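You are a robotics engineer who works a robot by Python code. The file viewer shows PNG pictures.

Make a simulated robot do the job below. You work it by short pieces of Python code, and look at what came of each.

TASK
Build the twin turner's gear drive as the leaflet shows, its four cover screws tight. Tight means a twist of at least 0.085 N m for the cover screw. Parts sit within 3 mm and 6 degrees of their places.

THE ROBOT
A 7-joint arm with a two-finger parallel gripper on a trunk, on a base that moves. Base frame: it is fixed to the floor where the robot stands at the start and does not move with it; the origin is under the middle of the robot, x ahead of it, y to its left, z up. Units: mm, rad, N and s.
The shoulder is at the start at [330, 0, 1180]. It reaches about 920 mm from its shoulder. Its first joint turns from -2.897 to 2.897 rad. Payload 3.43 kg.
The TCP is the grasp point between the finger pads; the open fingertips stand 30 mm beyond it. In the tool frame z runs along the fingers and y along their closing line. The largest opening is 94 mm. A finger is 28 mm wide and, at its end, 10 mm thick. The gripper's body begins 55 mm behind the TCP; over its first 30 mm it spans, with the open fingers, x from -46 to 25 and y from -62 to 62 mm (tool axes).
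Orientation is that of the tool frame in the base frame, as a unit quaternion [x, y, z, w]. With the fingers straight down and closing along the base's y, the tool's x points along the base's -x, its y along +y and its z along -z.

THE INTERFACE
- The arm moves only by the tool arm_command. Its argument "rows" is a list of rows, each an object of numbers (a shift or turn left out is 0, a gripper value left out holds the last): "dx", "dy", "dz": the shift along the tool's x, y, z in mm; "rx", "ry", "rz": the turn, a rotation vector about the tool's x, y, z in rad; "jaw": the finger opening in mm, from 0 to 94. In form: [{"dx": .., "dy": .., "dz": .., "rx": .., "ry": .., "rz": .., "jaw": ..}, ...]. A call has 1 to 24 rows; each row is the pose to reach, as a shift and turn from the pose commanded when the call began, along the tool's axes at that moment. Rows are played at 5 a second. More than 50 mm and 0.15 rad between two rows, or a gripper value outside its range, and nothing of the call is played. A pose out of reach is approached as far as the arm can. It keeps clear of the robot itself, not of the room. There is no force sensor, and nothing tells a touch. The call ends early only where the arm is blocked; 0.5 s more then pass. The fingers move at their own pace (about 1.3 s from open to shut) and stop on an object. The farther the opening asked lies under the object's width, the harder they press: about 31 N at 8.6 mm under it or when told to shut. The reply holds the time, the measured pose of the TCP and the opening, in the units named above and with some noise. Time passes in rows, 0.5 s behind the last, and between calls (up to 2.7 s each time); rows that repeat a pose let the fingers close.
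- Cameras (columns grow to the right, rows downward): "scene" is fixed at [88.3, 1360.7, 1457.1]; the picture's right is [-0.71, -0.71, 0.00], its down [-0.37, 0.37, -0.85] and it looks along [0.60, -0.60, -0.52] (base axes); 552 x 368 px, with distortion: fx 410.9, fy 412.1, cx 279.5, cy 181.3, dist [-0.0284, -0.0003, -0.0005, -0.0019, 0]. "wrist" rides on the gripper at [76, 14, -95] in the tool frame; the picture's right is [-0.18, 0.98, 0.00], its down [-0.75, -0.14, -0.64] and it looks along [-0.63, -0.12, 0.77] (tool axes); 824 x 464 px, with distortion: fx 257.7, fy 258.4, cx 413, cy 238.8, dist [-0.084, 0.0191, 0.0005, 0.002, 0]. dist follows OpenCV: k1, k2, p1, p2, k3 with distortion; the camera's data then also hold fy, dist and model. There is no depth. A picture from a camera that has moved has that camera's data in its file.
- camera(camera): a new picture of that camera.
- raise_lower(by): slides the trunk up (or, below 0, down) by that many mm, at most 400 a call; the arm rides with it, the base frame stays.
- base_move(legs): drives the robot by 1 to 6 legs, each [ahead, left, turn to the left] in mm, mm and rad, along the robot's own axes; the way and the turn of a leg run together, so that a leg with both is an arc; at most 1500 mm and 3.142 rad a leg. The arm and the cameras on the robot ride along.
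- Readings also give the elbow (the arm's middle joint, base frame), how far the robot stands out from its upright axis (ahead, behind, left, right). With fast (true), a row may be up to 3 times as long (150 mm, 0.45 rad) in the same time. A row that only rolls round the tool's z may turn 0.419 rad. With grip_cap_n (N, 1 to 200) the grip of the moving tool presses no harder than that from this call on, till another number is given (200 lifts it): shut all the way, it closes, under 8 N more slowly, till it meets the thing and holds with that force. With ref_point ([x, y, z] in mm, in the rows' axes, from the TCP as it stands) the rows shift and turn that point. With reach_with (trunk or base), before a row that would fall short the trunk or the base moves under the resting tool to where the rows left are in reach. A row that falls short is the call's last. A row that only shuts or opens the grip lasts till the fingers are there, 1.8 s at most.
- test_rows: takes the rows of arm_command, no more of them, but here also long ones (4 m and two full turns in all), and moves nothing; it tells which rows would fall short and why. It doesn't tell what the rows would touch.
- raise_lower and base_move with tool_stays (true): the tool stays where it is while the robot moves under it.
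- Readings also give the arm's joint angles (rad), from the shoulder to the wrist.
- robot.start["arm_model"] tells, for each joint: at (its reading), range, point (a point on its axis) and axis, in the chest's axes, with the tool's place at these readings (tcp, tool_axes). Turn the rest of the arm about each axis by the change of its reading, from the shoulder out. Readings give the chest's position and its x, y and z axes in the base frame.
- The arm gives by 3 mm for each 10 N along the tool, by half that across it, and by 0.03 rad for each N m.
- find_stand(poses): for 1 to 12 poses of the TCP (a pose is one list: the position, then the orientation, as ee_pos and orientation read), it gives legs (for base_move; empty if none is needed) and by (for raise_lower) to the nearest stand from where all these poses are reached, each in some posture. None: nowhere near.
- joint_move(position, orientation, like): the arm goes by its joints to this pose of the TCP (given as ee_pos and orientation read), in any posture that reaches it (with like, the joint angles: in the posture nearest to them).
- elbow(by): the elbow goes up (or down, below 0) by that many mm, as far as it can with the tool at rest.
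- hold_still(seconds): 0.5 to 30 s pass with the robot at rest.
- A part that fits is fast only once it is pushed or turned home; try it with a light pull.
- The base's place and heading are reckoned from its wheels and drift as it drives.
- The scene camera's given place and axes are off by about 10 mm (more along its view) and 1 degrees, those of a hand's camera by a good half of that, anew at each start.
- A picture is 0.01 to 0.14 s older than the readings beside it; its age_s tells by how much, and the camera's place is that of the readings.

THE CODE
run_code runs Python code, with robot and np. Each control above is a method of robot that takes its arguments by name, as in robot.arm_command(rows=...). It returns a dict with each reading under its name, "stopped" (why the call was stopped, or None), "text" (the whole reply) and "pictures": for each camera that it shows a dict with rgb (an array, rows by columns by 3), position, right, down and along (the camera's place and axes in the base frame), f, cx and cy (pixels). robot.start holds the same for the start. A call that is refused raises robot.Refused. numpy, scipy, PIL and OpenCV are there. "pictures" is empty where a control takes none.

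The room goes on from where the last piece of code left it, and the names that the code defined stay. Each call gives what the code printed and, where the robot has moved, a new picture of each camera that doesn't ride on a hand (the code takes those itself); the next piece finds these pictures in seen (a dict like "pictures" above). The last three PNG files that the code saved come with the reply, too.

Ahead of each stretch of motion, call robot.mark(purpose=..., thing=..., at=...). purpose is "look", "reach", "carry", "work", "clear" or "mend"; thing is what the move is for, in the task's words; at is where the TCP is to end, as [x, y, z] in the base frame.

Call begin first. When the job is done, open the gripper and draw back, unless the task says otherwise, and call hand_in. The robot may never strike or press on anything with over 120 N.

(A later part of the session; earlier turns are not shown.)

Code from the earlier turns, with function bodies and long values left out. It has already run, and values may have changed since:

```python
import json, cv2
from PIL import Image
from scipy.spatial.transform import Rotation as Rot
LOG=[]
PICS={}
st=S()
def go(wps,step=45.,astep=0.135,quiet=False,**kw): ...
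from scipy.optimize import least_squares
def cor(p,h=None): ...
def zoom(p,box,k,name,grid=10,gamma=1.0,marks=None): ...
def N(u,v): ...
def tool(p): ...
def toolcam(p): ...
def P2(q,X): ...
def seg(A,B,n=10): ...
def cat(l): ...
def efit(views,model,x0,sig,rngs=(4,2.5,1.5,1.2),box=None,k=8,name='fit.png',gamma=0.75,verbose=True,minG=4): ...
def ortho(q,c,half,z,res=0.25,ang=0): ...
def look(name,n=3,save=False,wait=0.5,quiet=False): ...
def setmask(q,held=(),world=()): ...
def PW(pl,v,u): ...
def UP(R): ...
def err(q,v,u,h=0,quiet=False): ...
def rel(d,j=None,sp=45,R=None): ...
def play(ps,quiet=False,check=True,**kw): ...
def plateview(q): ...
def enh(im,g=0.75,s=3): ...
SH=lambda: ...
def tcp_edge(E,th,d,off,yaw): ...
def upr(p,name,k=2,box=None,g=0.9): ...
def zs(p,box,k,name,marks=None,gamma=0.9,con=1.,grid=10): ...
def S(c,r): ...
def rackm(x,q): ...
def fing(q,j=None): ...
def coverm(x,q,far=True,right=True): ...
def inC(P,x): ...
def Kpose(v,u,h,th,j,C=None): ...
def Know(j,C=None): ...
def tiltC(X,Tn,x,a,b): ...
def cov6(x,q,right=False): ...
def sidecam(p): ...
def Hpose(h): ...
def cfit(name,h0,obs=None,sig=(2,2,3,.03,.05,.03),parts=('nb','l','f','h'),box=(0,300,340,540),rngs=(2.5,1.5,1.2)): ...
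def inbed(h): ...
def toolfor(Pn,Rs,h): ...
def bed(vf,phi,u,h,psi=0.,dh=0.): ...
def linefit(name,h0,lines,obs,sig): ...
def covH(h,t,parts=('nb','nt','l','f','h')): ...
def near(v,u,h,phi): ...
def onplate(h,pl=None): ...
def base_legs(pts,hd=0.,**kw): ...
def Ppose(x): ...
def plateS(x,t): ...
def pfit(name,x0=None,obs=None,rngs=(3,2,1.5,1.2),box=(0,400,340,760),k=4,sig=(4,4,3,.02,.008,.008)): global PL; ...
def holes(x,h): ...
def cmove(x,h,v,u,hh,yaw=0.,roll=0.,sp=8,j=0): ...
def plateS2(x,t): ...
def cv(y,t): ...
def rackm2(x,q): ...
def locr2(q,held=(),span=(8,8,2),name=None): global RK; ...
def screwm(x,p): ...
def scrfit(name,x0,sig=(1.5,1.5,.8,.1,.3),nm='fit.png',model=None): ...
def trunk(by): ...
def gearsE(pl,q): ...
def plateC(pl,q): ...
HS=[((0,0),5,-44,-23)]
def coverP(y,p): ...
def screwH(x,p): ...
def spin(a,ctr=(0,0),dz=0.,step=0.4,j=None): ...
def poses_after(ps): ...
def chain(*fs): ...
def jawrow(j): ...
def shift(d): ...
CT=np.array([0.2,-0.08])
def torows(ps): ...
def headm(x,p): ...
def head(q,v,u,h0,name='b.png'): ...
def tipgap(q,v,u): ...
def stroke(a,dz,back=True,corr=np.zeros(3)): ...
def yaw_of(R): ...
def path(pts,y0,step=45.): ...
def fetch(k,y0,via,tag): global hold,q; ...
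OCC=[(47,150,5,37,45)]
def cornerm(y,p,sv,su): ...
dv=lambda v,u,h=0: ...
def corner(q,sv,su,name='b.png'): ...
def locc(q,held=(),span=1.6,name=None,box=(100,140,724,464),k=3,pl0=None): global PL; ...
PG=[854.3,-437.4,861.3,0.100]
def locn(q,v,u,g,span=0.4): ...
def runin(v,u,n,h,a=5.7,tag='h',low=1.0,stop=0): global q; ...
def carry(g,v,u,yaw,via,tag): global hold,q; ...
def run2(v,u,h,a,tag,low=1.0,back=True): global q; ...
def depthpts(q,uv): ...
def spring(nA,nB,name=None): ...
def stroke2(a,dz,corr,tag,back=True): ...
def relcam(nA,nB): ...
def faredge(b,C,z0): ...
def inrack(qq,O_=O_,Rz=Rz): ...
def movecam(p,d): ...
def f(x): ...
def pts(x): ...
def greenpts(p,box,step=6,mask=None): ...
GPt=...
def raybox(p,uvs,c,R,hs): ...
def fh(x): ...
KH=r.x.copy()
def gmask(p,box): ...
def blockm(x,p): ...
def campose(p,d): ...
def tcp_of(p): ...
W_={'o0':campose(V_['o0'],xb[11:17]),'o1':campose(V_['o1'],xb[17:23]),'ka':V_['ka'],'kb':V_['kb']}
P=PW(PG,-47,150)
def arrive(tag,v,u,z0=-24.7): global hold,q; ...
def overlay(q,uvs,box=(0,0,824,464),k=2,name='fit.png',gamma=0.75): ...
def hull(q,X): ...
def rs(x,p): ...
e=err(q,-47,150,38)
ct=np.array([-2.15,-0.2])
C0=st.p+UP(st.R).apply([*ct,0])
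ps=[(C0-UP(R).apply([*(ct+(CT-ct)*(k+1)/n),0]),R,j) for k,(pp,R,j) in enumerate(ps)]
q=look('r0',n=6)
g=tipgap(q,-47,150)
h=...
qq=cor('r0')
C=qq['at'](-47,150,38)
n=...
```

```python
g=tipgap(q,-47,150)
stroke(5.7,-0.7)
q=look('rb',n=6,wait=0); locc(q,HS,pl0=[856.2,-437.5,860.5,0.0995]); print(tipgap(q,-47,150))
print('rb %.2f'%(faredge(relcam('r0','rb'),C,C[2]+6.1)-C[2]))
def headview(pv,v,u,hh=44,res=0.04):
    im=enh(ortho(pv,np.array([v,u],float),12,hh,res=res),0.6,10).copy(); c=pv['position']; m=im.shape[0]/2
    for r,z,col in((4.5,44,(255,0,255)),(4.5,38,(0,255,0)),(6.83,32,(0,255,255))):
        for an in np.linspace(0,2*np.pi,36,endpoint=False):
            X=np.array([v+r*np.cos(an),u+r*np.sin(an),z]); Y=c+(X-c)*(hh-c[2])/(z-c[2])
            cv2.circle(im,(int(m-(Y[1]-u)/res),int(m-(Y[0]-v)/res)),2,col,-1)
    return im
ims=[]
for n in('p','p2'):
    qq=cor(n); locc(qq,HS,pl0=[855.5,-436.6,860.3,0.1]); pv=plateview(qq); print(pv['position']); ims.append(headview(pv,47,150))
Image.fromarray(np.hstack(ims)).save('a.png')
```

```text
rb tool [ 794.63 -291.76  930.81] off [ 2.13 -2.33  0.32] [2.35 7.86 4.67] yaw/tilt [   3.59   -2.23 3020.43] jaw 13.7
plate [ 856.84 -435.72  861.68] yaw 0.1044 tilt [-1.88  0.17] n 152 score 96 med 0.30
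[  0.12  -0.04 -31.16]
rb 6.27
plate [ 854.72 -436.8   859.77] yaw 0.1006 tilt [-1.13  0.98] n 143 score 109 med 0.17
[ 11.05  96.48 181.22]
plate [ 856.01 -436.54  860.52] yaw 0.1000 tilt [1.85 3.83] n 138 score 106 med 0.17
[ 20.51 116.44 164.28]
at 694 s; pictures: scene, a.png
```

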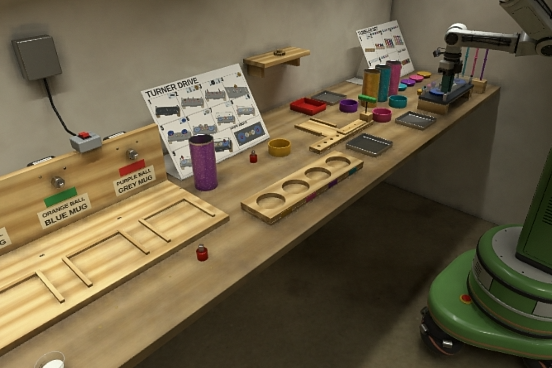

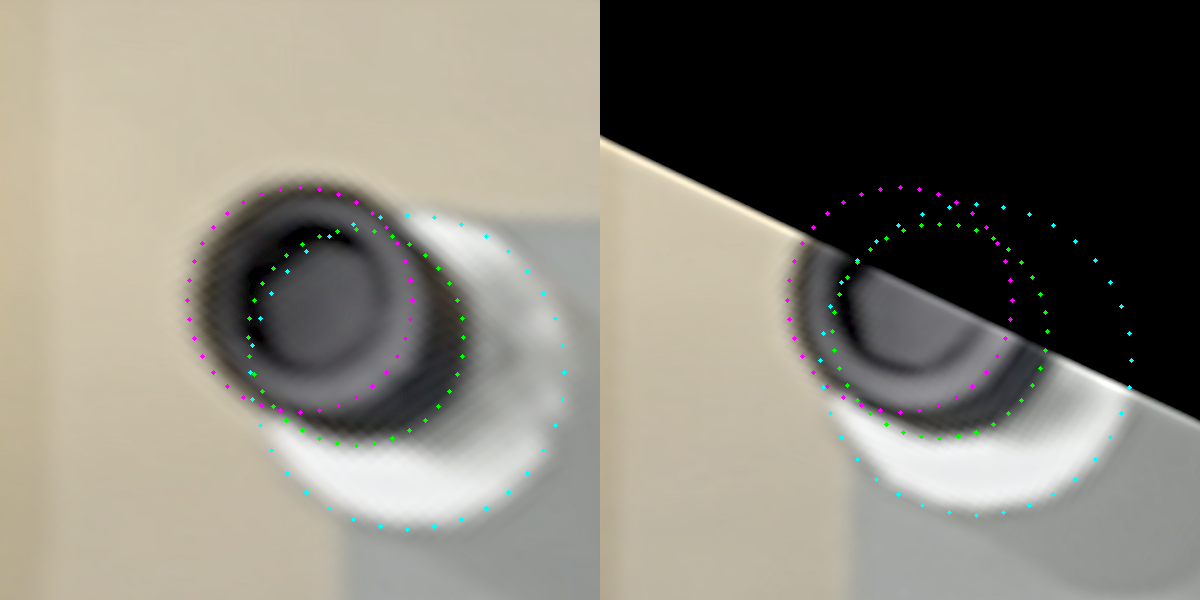

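```python
OCC.append((-47,150,5,38,45))
for n in ('f8','g3','g4','h0','h1','h2','h3','h5'): p_=PICS[n]; print(n,p_['jaw'],p_['q'][6],tool(p_)[0],p_['r']['text'][:20].replace('\n',' '), 'yaw %.2f'%yaw_of(tool(p_)[1]))
qq=cor('h1'); locc(qq,HS,pl0=PG); C1=qq['at'](47,150,38)
for n,h0 in (('g3',10),('g4',9.5),('h0',8.5),('h1',7.6),('h2',6.8),('h3',6.3),('h5',6.3)):
    try:
        b=cor(n) if n=='h1' else relcam('h1',n); print(n,'%.2f'%(faredge(b,C1,C1[2]+h0)-C1[2]))
    except Exception as e: print(n,e)
```

```text
f8 8.2 2.429 [ 887.72 -281.93  933.59] taken yaw -2.19
g3 14.7 -2.609 [ 887.71 -283.45  934.44] taken yaw 3.10
g4 14.7 -2.747 [ 888.23 -282.72  935.57] taken yaw -3.03
h0 13.8 -2.768 [ 887.46 -282.62  931.94] taken yaw -3.02
h1 13.7 -2.759 [ 887.24 -283.24  931.6 ] taken yaw -3.03
h2 14.3 -2.772 [ 888.35 -283.74  931.3 ] taken yaw -3.03
h3 14.1 -2.737 [ 887.51 -281.55  930.78] taken yaw -3.03
h5 14.2 2.625 [ 887.3  -282.47  929.68] taken yaw -2.45
plate [ 856.08 -437.61  860.27] yaw 0.1034 tilt [4.23 2.04] n 254 score 187 med 0.20
g3 10.36
g4 10.09
h0 9.11
h1 8.13
h2 7.26
h3 6.25
h5 operands could not be broadcast together with shapes (0,) (3,)
at 694 s; pictures: none, as the robot has not moved
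```

```python
RK=np.array([922.6,352.6,816.8,0.098]); Kp=PW(RK,1.4-3,-314); print(Kp)
robot.mark(purpose='reach',thing='hex key',at=[float(Kp[0]),float(Kp[1]),895])
p=st.p+st.op; y0=yaw_of(st.oR*st.R); y0=y0 if y0>0 else y0+2*np.pi
via=[(p+[0,0,11],y0-0.1,14,6),(p+[14,2,30],y0-0.5,14,15),((865,-245,975),1.75,32,45),((910,-150,982),1.05,32,45),((945,-10,980),0.2,32,45),((Kp[0],Kp[1],958),RK[3],32,28)]
ps=path(via,y0); print(len(ps)); tt=robot.test_rows(rows=torows(ps[1::2]+[ps[-1]]))['text']; print(tt)
if 'every row' in tt:
    play(ps); q=look('s0',n=8,save=True); locr2(q,span=(4,4,2))
```

```text
[951.73  39.95]
25
every row is in reach
t 699.8 tcp [951.4  40.6 956.8] err [ 1.79 -1.68 -0.88] rerr(mrad) [-5.65  7.49  6.66] jaw 31.8 stop None
  q [-2.129, -0.799, 1.127, 2.283, 0.721, -1.805, 1.257] elbow [794.4, -257.7, 1116.2] base [300.8, -62.7, 0.006] trunk [-580.0, 30.0]
s0 tool [949.27  38.93 956.72] off [-0.33 -3.35 -0.96] [-5.03  4.32  8.84] yaw/tilt [ -7.53  -3.2  102.19] jaw 31.8
fit [921.58 353.38 817.01   0.1   -2.78  -0.09] sd [0.57 0.21 0.39 0.   1.03 2.42] med px 0.18 n 184 / 204
at 700 s; pictures: scene, s0.png
```

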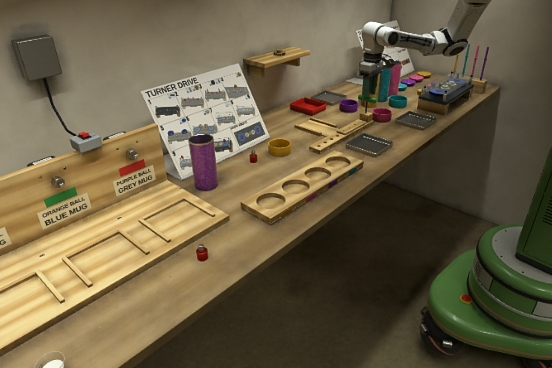

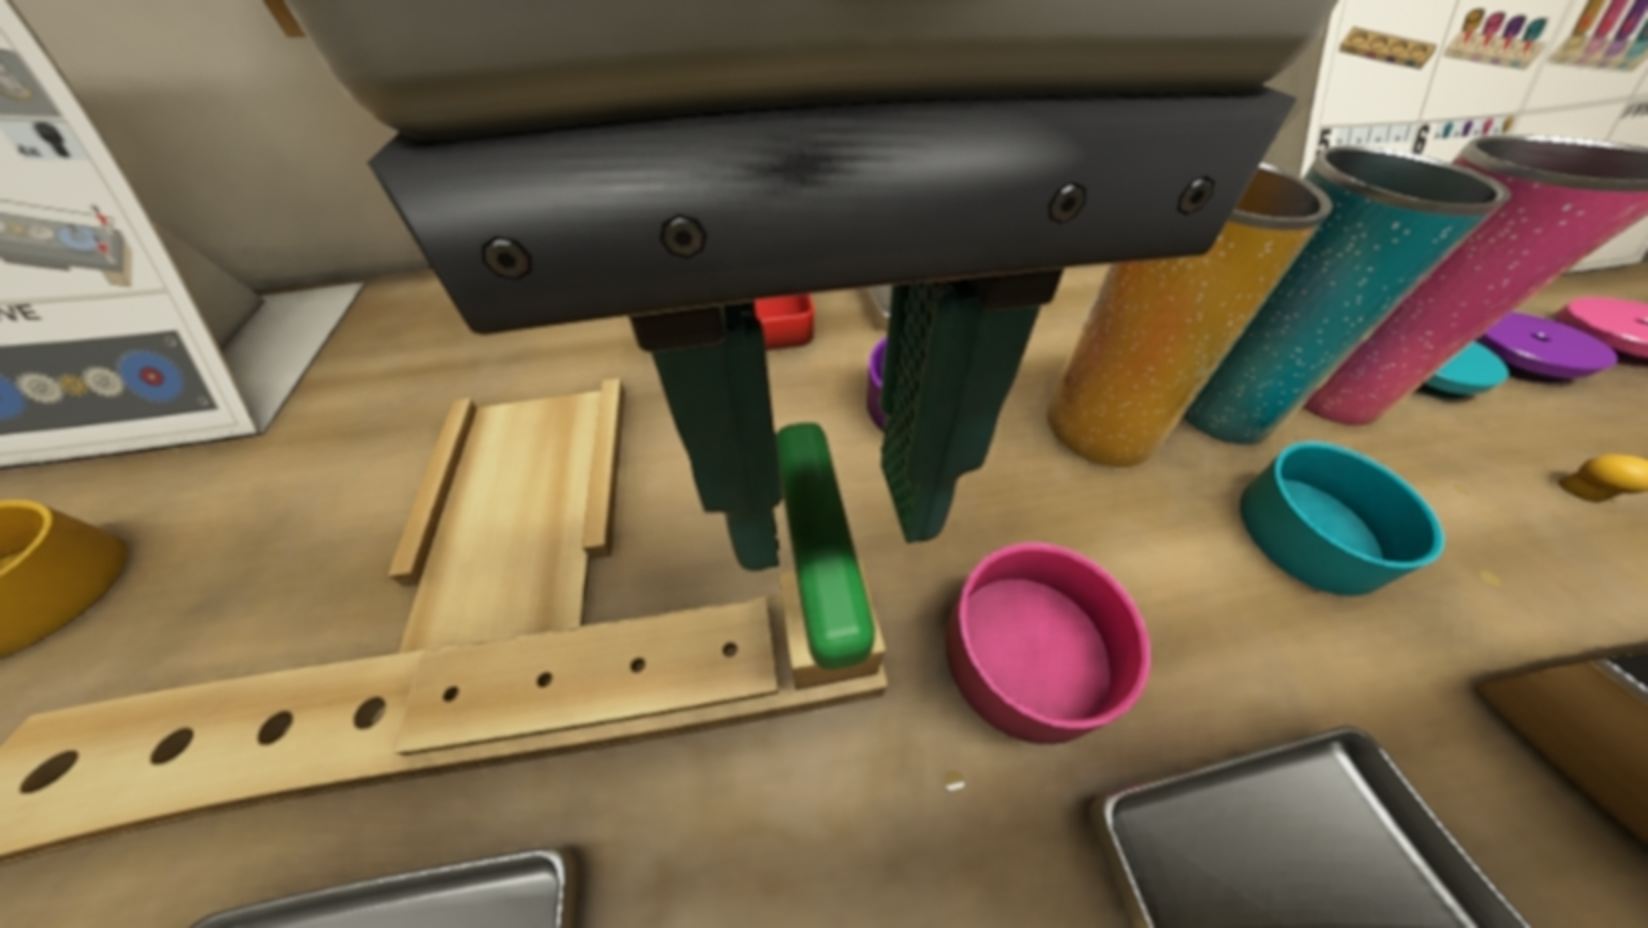

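```python
W_['s0']=dict(plateview(q),mask=q['mask']); GPt['s0']=greenpts(W_['s0'],(388,205,442,340),3,W_['s0']['mask'])
def fh(x): return np.r_[np.concatenate([raybox(W_[n],GPt[n],x[:3],Rot.from_rotvec(x[7:10]),x[3:6]-x[6])-x[6] for n in GPt])/0.25,x[7:10]/0.02,(x[6]-6)/1]
r=least_squares(fh,KH,loss='cauchy',x_scale=[1]*7+[.01]*3); KH=r.x.copy(); np.set_printoptions(precision=3); print(KH,np.median(np.abs(r.fun))*.25); np.set_printoptions(precision=2)
print((fh(KH)[-4-len(GPt['s0']):-4]*.25).round(1))
g=UP(st.tR).inv().apply(q['at'](*KH[:3])-st.tp); print('handle in hand',g)
def shaftm(x,p): 
    o=[]
    for s in(1,-1):
        A=np.array([x[0],x[1],36.]); B=np.array([x[0]+x[2]*40,x[1]+x[3]*40,76.]); n=np.cross(A-p['position'],B-A); n/=np.linalg.norm(n)
        o.append(seg(A+s*x[4]*n,A+(B-A)*(0.9 if p['id']=='kb' else 0.6 if p['id']=='ka' else 0.45)+s*x[4]*n,8))
    return cat(o)
Wm=[{k:v for k,v in W_[n].items() if k!='mask'} for n in('ka','kb','o0','o1')]
xs=efit(Wm,shaftm,[1,-313.6,0,0,2.5],[1,1,.03,.03,.5],rngs=(3,2,1.2),name='a.png',k=8)
zoom('o1',(425,270,465,335),16,'b.png',gamma=0.6);
```

```text
[   0.941 -313.029   94.066   40.156    8.704    9.81     5.897   -0.014
    0.003   -0.003] 0.15504083543446345
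[ 0.2  0.   0.2  0.1 -0.1 -0.3 -0.7 -1.  -0.9 -0.8 -1.  -0.9 -0.9 -0.7
 -0.7 -0.7 -0.7 -0.9 -0.9 -0.9 -0.9 -1.  -1.1 -1.4 -1.7 -1.7 -1.7 -1.8
 -1.9 -1.9 -1.9 -1.9 -1.9 -1.9 -1.9 -1.9 -1.9 -1.8 -1.6 -1.4 -1.4 -1.4
 -1.4 -1.8 -1.8 -1.6 -1.5 -1.4 -1.4 -1.4 -0.7  0.1 -0.  -0.  -0.2 -0.
 -0.   0.1  0.1  0.3  0.4  0.6  0.6  0.7  0.7  0.7  0.7  0.8  0.6  0.6
  0.5  0.6  0.5  0.4  0.1  0.1  0.3  0.3  0.2]
handle in hand [  4.42   2.58 -45.61]
fit [   1.04 -313.46   -0.01    0.02    2.56] sd [0.07 0.1  0.01 0.01 0.03] med px 0.13 n 59 / 64
at 700 s; pictures: a.png, b.png
```

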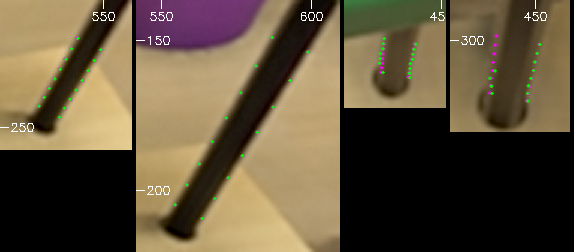

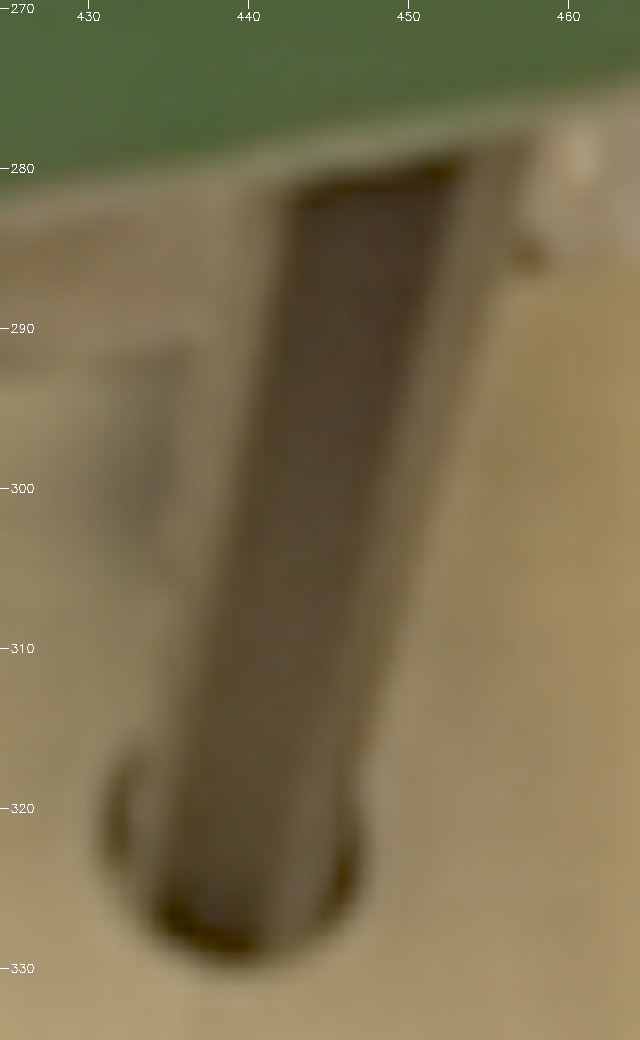

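```python
d=UP(st.tR).apply([g[0]-3,g[1]-0.3,0]); dz=g[2]-15
go([rel([d[0],d[1],-6],sp=6),rel([d[0],d[1],dz+10],sp=18),rel([d[0],d[1],dz],sp=10)],quiet=True)
q=look('s1',n=8,save=True); locr2(q,span=(3,3,2)); print(UP(st.tR).inv().apply(q['at'](*KH[:3])-st.tp))
t=toolcam('s1'); tm=setmask(dict(q))['mask']; gp=greenpts(t,(380,150,480,320),2)
zoom('s1',(350,140,510,330),6,'a.png',gamma=0.7,marks=[(gp,(255,0,255))]);
```

```text
s1 tool [949.97  42.04 896.87] off [-0.81 -2.65 -0.2 ] [-7.15  5.17  6.47] yaw/tilt [-9.61 -2.24 99.83] jaw 31.8
fit [921.97 353.71 816.95   0.1   -2.09   1.85] sd [0.4  0.3  0.36 0.   1.47 2.18] med px 0.18 n 116 / 204
[ 3.22 -0.41 14.  ]
at 702 s; pictures: scene, s1.png, a.png
```

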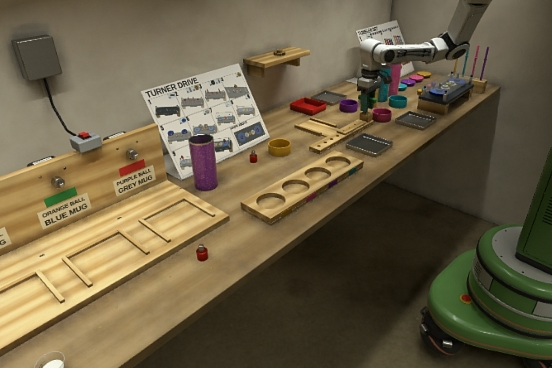

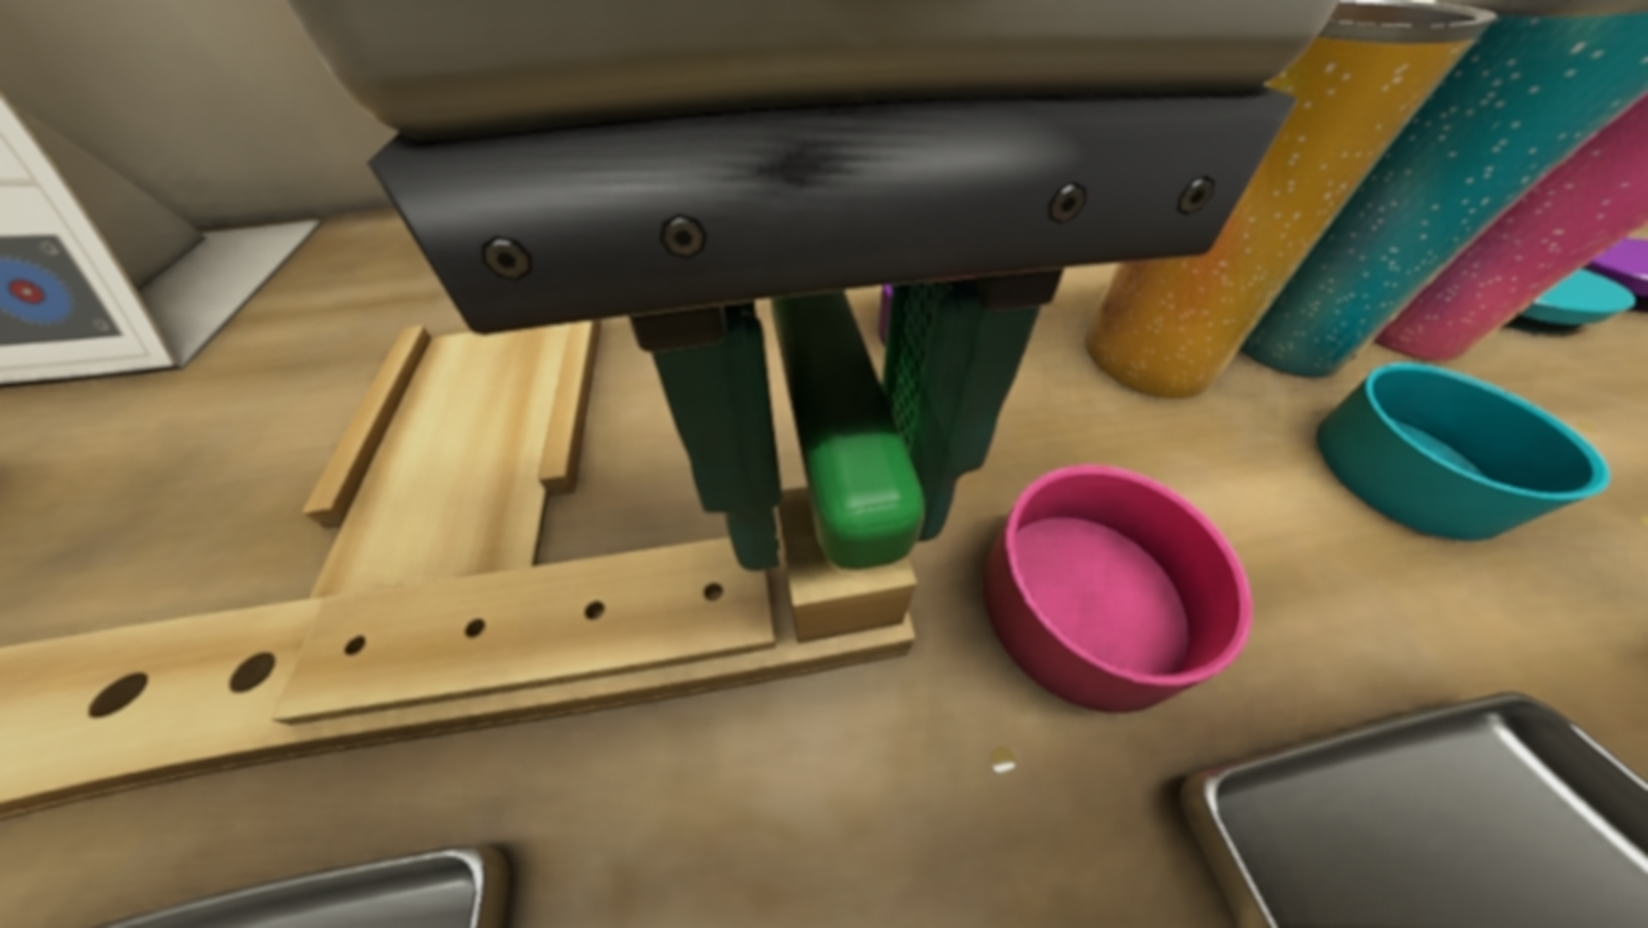

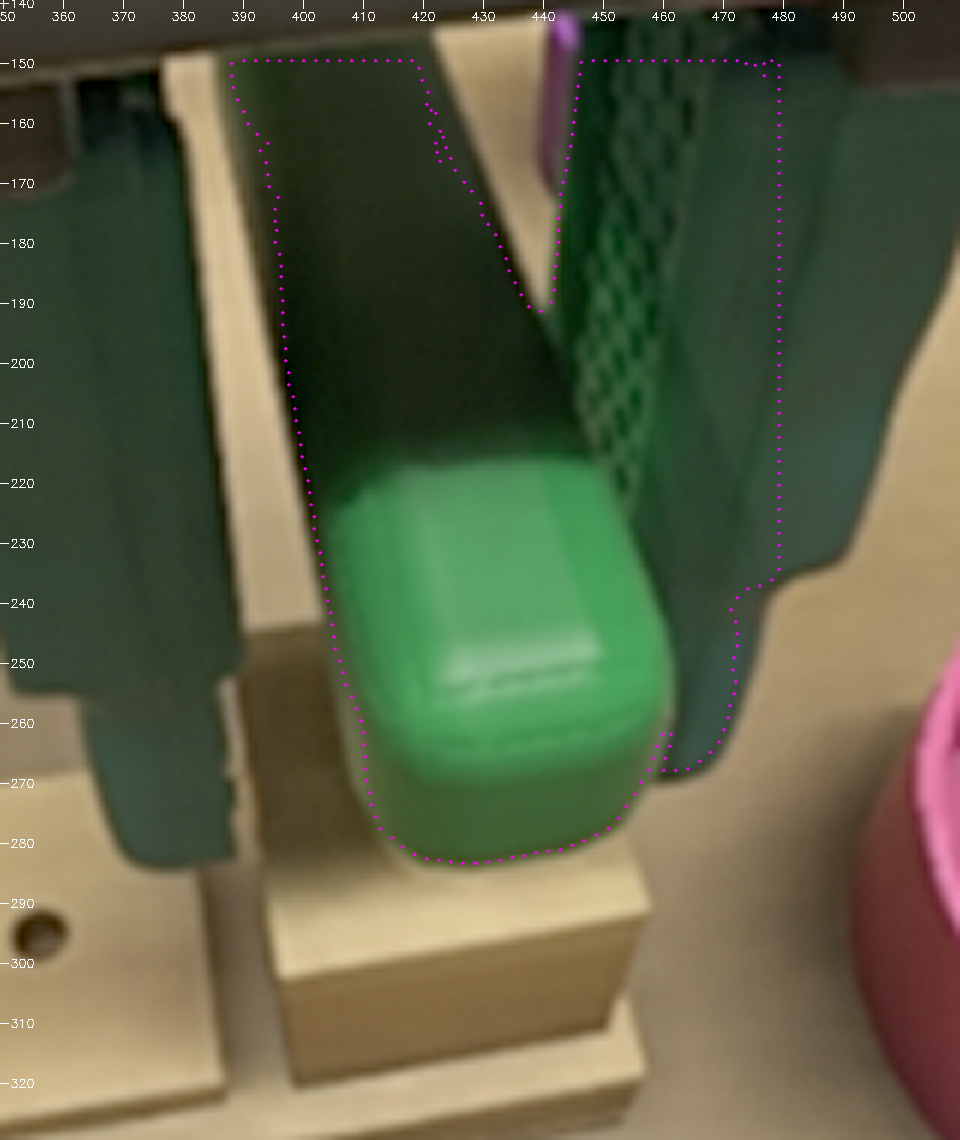

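```python
from scipy.spatial import ConvexHull
sph=Rot.random(600,random_state=1).apply([0,0,1.])
def handlepts(c,R=Rot.identity()):
    hs=KH[3:6]-KH[6]; return np.concatenate([R.apply(np.array([a,b,cc])*hs+KH[6]*sph)+c for a in(-1,1) for b in(-1,1) for cc in(-1,1)])
for cx,cz in((3,14),(3,24),(7,14),(7,22),(10,22),(12,16)):
    H_=cv2.convexHull(P2(t,handlepts(np.array([cx,0,cz]))).astype(np.float32)); out=[]
    for L in(85,94,104):
        out.append([round(-cv2.pointPolygonTest(H_,tuple(float(v) for v in P2(t,np.array([[cx+dx,0,cz-L+dz]]))[0]),True),1) for dx,dz in((0,0),(0,10),(4.5,0))])
    print(cx,cz,out,N(*P2(t,np.array([[cx,0,cz-94.]]))[0]))
```

```text
3 14 [[4.9, -0.2, 1.7], [9.7, 4.4, 5.9], [15.1, 9.7, 10.8]] [414.2  290.16]
3 24 [[11.4, 5.0, 7.3], [17.2, 10.8, 12.6], [23.3, 17.2, 18.5]] [414.33 283.69]
7 14 [[8.1, 2.2, 4.3], [13.5, 7.5, 9.1], [19.2, 13.5, 14.6]] [413.12 285.13]
7 22 [[13.8, 6.8, 9.2], [19.8, 13.1, 14.9], [26.0, 19.8, 21.2]] [413.19 279.89]
10 22 [[16.7, 9.3, 11.8], [22.8, 16.0, 18.0], [29.1, 22.8, 24.4]] [412.38 276.13]
12 16 [[13.9, 6.9, 9.2], [19.8, 13.2, 15.1], [25.8, 19.8, 21.2]] [411.83 277.71]
at 702 s; pictures: none, as the robot has not moved
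```

```python
go([rel(UP(st.tR).apply([0,-0.3,0])+[0,0,-4],sp=4)],quiet=True)
play(jawrow(0)(),grip_cap_n=10); q=look('s2',n=6,wait=0); locr2(q,span=(2,2,2)); KEYHOME=(st.tp.copy(),st.tR,st.p.copy(),st.R); gk=UP(st.tR).inv().apply(q['at'](*KH[:3])-st.tp); print('handle',gk,'hole',UP(st.tR).inv().apply(q['at'](0.9,-313.45,31.7)-st.tp))
assert 14<st.r['grip_width']<19
P=PW(PG,47,150); robot.mark(purpose='carry',thing='hex key',at=[float(P[0])-3,float(P[1]),980])
p=st.p+st.op; y0=yaw_of(st.oR*st.R)
via=[(p+[0,0,12],y0,0,6),(p+[0,0,50],y0,0,14),(p+[-4,-12,85],y0,0,36),((935,-40,1005),y0,0,45),((900,-230,1010),0.2,0,45),((P[0]-3,P[1],1000),0.2,0,28)]
ps=path(via,y0); print(len(ps)); tt=robot.test_rows(rows=torows(ps))['text']; print(tt)
if 'every row' in tt:
    play(ps); q=look('t0',n=10,save=True); zoom('t0',(385,255,455,325),14,'a.png',gamma=0.6)
```

```text
t 704.2 tcp [951.8  43.2 892.5] err [ 0.98 -1.2  -0.58] rerr(mrad) [-5.43  3.48 -1.32] jaw 22.2 stop None
  q [-2.112, -0.757, 1.021, 2.124, 0.625, -1.653, 1.21] elbow [781.8, -247.4, 1103.1] base [300.8, -62.6, 0.006] trunk [-580.0, 30.0]
s2 tool [950.8   42.45 891.27] off [-0.02 -1.95 -1.81] [-5.36  6.43 -0.81] yaw/tilt [-7.8  -1.06 92.55] jaw 22.2
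fit [922.01 353.8  815.39   0.1   -1.59   2.66] sd [0.39 0.28 0.35 0.   1.39 2.14] med px 0.19 n 113 / 204
handle [ 2.66 -0.57 17.99] hole [  2.41  -0.59 -44.37]
Traceback (most recent call last):
  File "code242", line 3, in <module>
    assert 14<st.r['grip_width']<19
           ^^^^^^^^^^^^^^^^^^^^^^^^
AssertionError
at 704 s; pictures: scene
```

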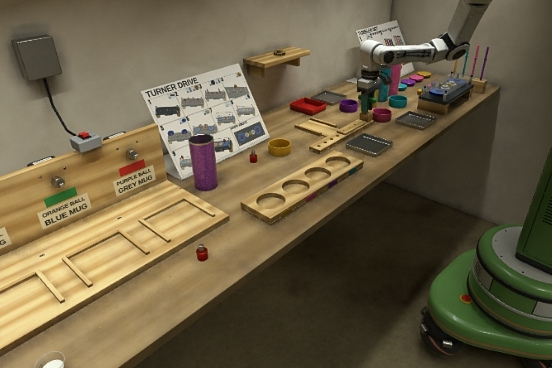

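```python
q=look('s3',n=6,wait=0.6); print(st.r['grip_width']); zoom('s3',(350,140,510,330),5,'a.png',gamma=0.7);
```

```text
s3 tool [950.87  42.42 891.24] off [ 0.05 -1.97 -1.84] [-5.64  6.8  -0.8 ] yaw/tilt [-8.05 -0.67 92.56] jaw 22.2
22.2
at 705 s; pictures: scene, a.png
```

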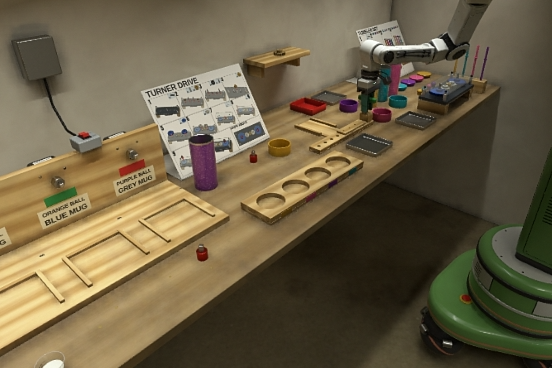

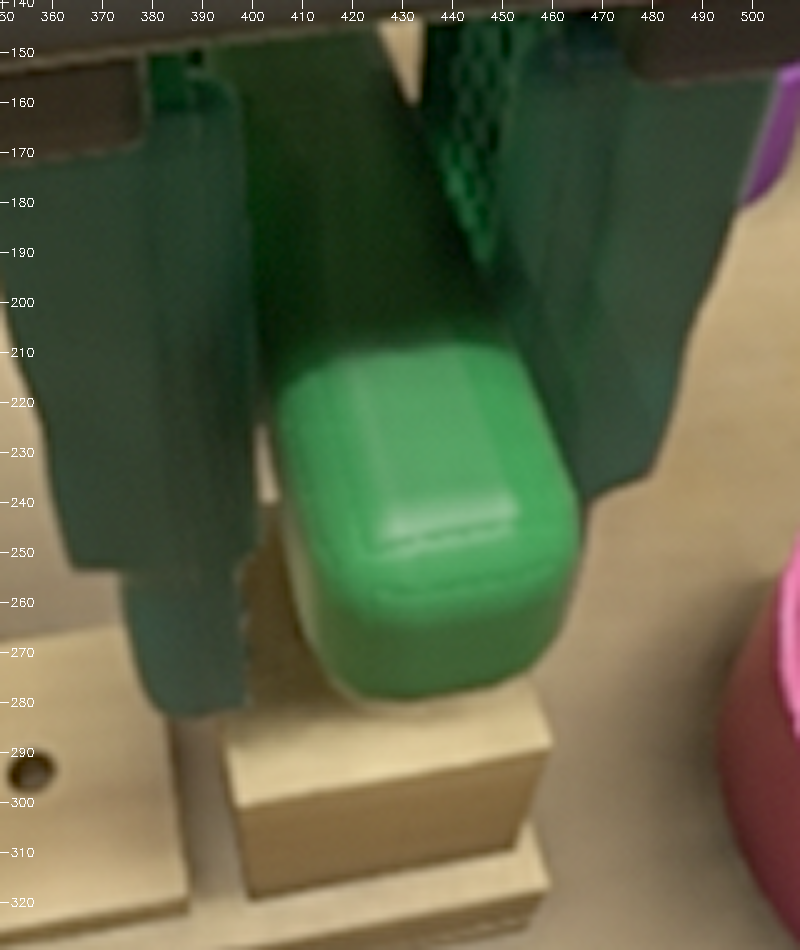

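```python
def outl(p,c,R=Rot.identity()):
    uv=P2(p,handlepts(c,R)); return cv2.convexHull(uv.astype(np.float32))[:,0].astype(float)
def dense(H_,d=3):
    o=[]
    for a,b in zip(H_,np.roll(H_,-1,0)):
        n=max(1,int(np.linalg.norm(b-a)/d)); o+=[a+(b-a)*k/n for k in range(n)]
    return np.array(o)
ims=[]
for n,c in(('s1',[3.22,-0.41,14.]),('s3',[2.66,-0.57,18.])):
    t=toolcam(n); j=PICS[n]['jaw']/2
    Fp=np.array([(a*w,s*j,z) for s in(1,-1) for a in(-1,1) for w in(14,) for z in np.arange(-30,50,4.)])
    ims.append(zoom(n,(350,140,510,310),5,None,gamma=0.55,marks=[(dense(outl(t,np.array(c)))[::2],(255,0,255)),(P2(t,Fp),(255,255,0))]))
Image.fromarray(np.hstack(ims)).save('a.png')
print(LOG[-2]); print(LOG[-1])
```

```text
time: 703.0
ee_pos: [951.4, 43.1, 892.2]
orientation: [-0.051, 0.999, -0.003, 0.0]
grip_width: 31.8
joint angles: [-2.112, -0.761, 1.018, 2.126, 0.625, -1.651, 1.204]
elbow: [784.4, -250.9, 1098.3]
joints allow a turn about the tool's z of: [2.443, -4.538]
trunk travel left (down, up): [-580.0, 30.0]
robot x, y, heading: [300.8, -62.6, 0.006]
stands out: [701.0, 450.0, 344.0, 337.0]
chest position: [629.0, -60.9, 1384.5]
chest axes: [[1.0, 0.0043, -0.0002], [-0.0043, 1.0, 0.0], [0.0002, 0.0, 1.0]]
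time: 704.2
ee_pos: [951.8, 43.2, 892.5]
orientation: [-0.046, 0.999, -0.004, 0.002]
grip_width: 22.2
joint angles: [-2.112, -0.757, 1.021, 2.124, 0.625, -1.653, 1.21]
elbow: [781.8, -247.4, 1103.1]
joints allow a turn about the tool's z of: [2.443, -4.538]
trunk travel left (down, up): [-580.0, 30.0]
robot x, y, heading: [300.8, -62.6, 0.006]
stands out: [702.0, 450.0, 344.0, 337.0]
chest position: [628.9, -60.9, 1384.6]
chest axes: [[1.0, 0.0043, -0.0001], [-0.0043, 1.0, 0.0], [0.0001, 0.0, 1.0]]
at 705 s; pictures: a.png
```

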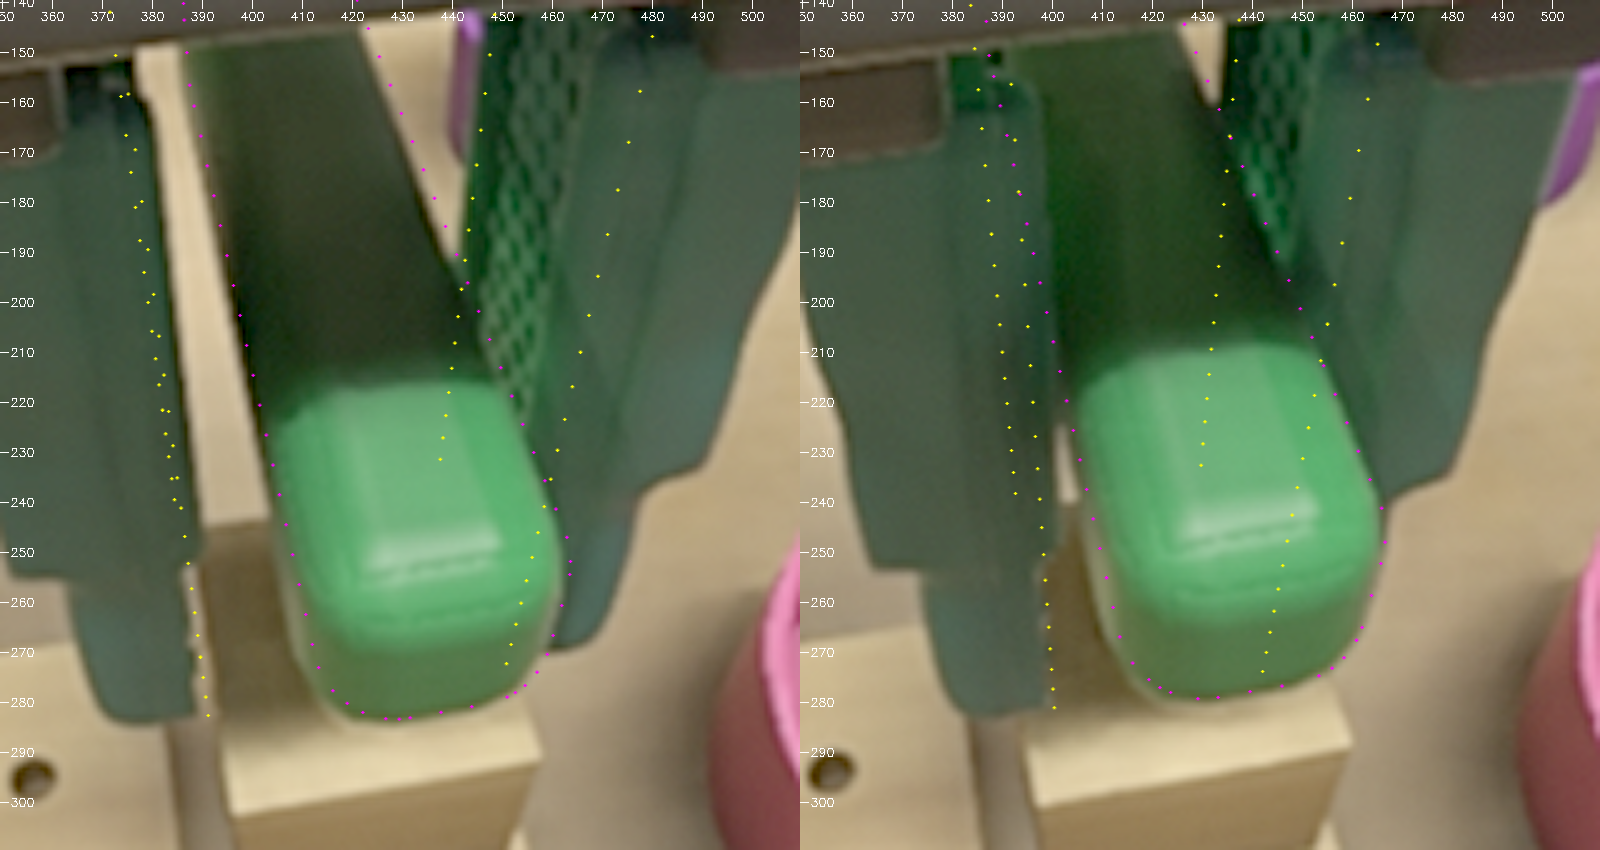

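```python
P=PW(PG,47,150); robot.mark(purpose='carry',thing='hex key',at=[float(P[0])-3,float(P[1]),980])
p=st.p+st.op; y0=yaw_of(st.oR*st.R)
play(path([(p+[0,0,12],y0,0,6),(p+[0,0,52],y0,0,14)],y0))
q=look('s4',n=10,wait=0)
Image.fromarray(np.hstack([zoom(n,(370,200,480,320),8,None,gamma=0.6) for n in('s3','s4')])).save('a.png')
```

```text
t 706.3 tcp [952.6  44.1 944.4] err [ 1.78 -0.3  -0.68] rerr(mrad) [-1.55  4.99 -1.32] jaw 22.2 stop None
  q [-2.122, -0.782, 1.114, 2.253, 0.703, -1.772, 1.241] elbow [788.4, -253.1, 1111.3] base [300.8, -62.6, 0.006] trunk [-580.0, 30.0]
s4 tool [952.42  43.18 945.1 ] off [ 1.6  -1.22  0.02] [-0.61  6.38  0.75] yaw/tilt [ 5.   -0.65 94.09] jaw 22.2
at 706 s; pictures: scene, a.png
```

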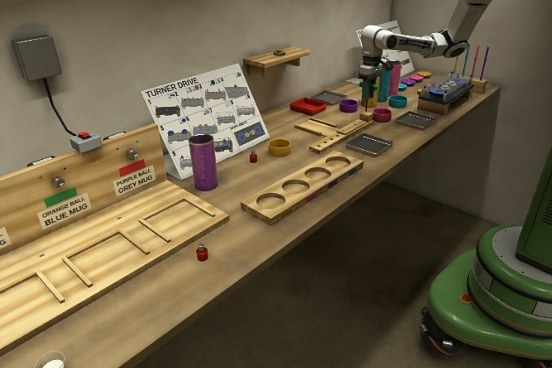

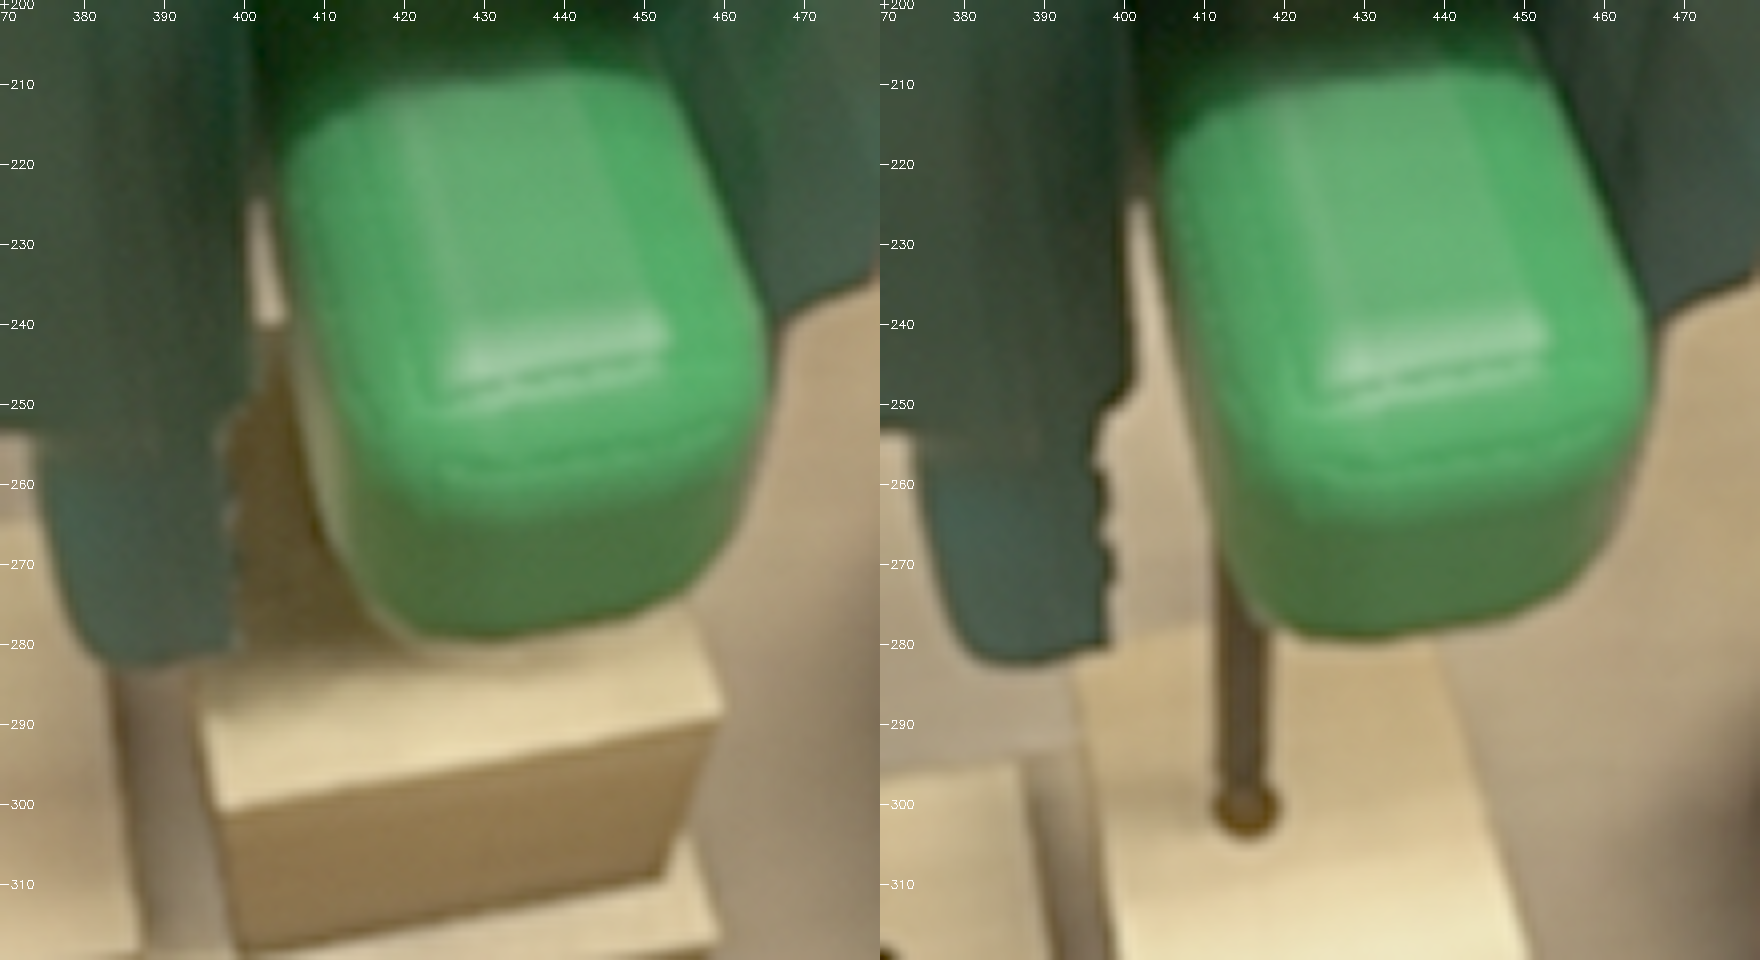

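```python
p=st.p+st.op; y0=yaw_of(st.oR*st.R)
PF,PN,PNR,PFR=[PW(PG,v,u) for v,u in((47,150),(-47,150),(-47,-150),(47,-150))]
via=[(p+[-4,-12,35],y0,0,36),((940,-40,1015),y0,0,45),((905,-220,1026),0.2,0,45),((PF[0]-3,PF[1],1010),0.2,0,28)]
more=[((PF[0]-3,PF[1],992),-0.6,0,45),((PF[0]-3,PF[1],1010),-0.6,0,45),((PN[0]-3,PN[1],1010),0.2,0,45),((PN[0]-3,PN[1],992),-0.6,0,45),((PN[0]-3,PN[1],1010),-0.6,0,45),((PNR[0]-3,PNR[1],1010),0.5,0,45),((PFR[0]-3,PFR[1],1010),0.9,0,45),((PFR[0]-3,PFR[1],992),0,0,45)]
ps=path(via+more,y0); print(len(ps)); sel=ps[2::3]; print(len(sel)); print(robot.test_rows(rows=torows(sel[:24]))['text'])
```

```text
50
16
every row is in reach
at 706 s; pictures: scene
```

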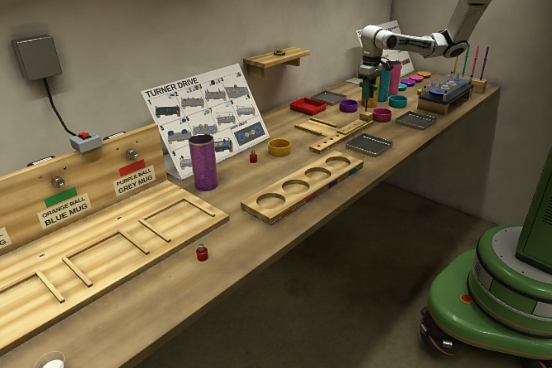

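```python
play(path(via,y0)); q=look('t0',n=12,save=True)
HKEY=[((2.7,0),4.5,-94,10)]+[((x,0),10,7,29) for x in(-30,-20,-10,0,10)]
locc(q,HKEY,pl0=PG,name='b.png'); zoom('t0',(390,265,445,330),14,'a.png',gamma=0.6);
```

```text
t 709.0 tcp [ 883.8 -284.3 1009.2] err [ 2.31 -2.06 -0.78] rerr(mrad) [ 1.79  2.6  -2.89] jaw 22.2 stop None
  q [-1.192, -0.993, 1.208, 2.398, 0.929, -1.768, 0.295] elbow [549.5, -355.3, 1171.3] base [300.8, -62.6, 0.007] trunk [-580.0, 30.0]
t0 tool [ 882.44 -284.75 1008.94] off [ 0.95 -2.51 -1.04] [-1.47  4.6  -1.11] yaw/tilt [ -1.03  -1.69 198.14] jaw 22.2
plate [ 855.8  -435.79  861.64] yaw 0.1009 tilt [-7.55  3.81] n 386 score 275 med 0.20
at 710 s; pictures: scene, t0.png, b.png, a.png
```

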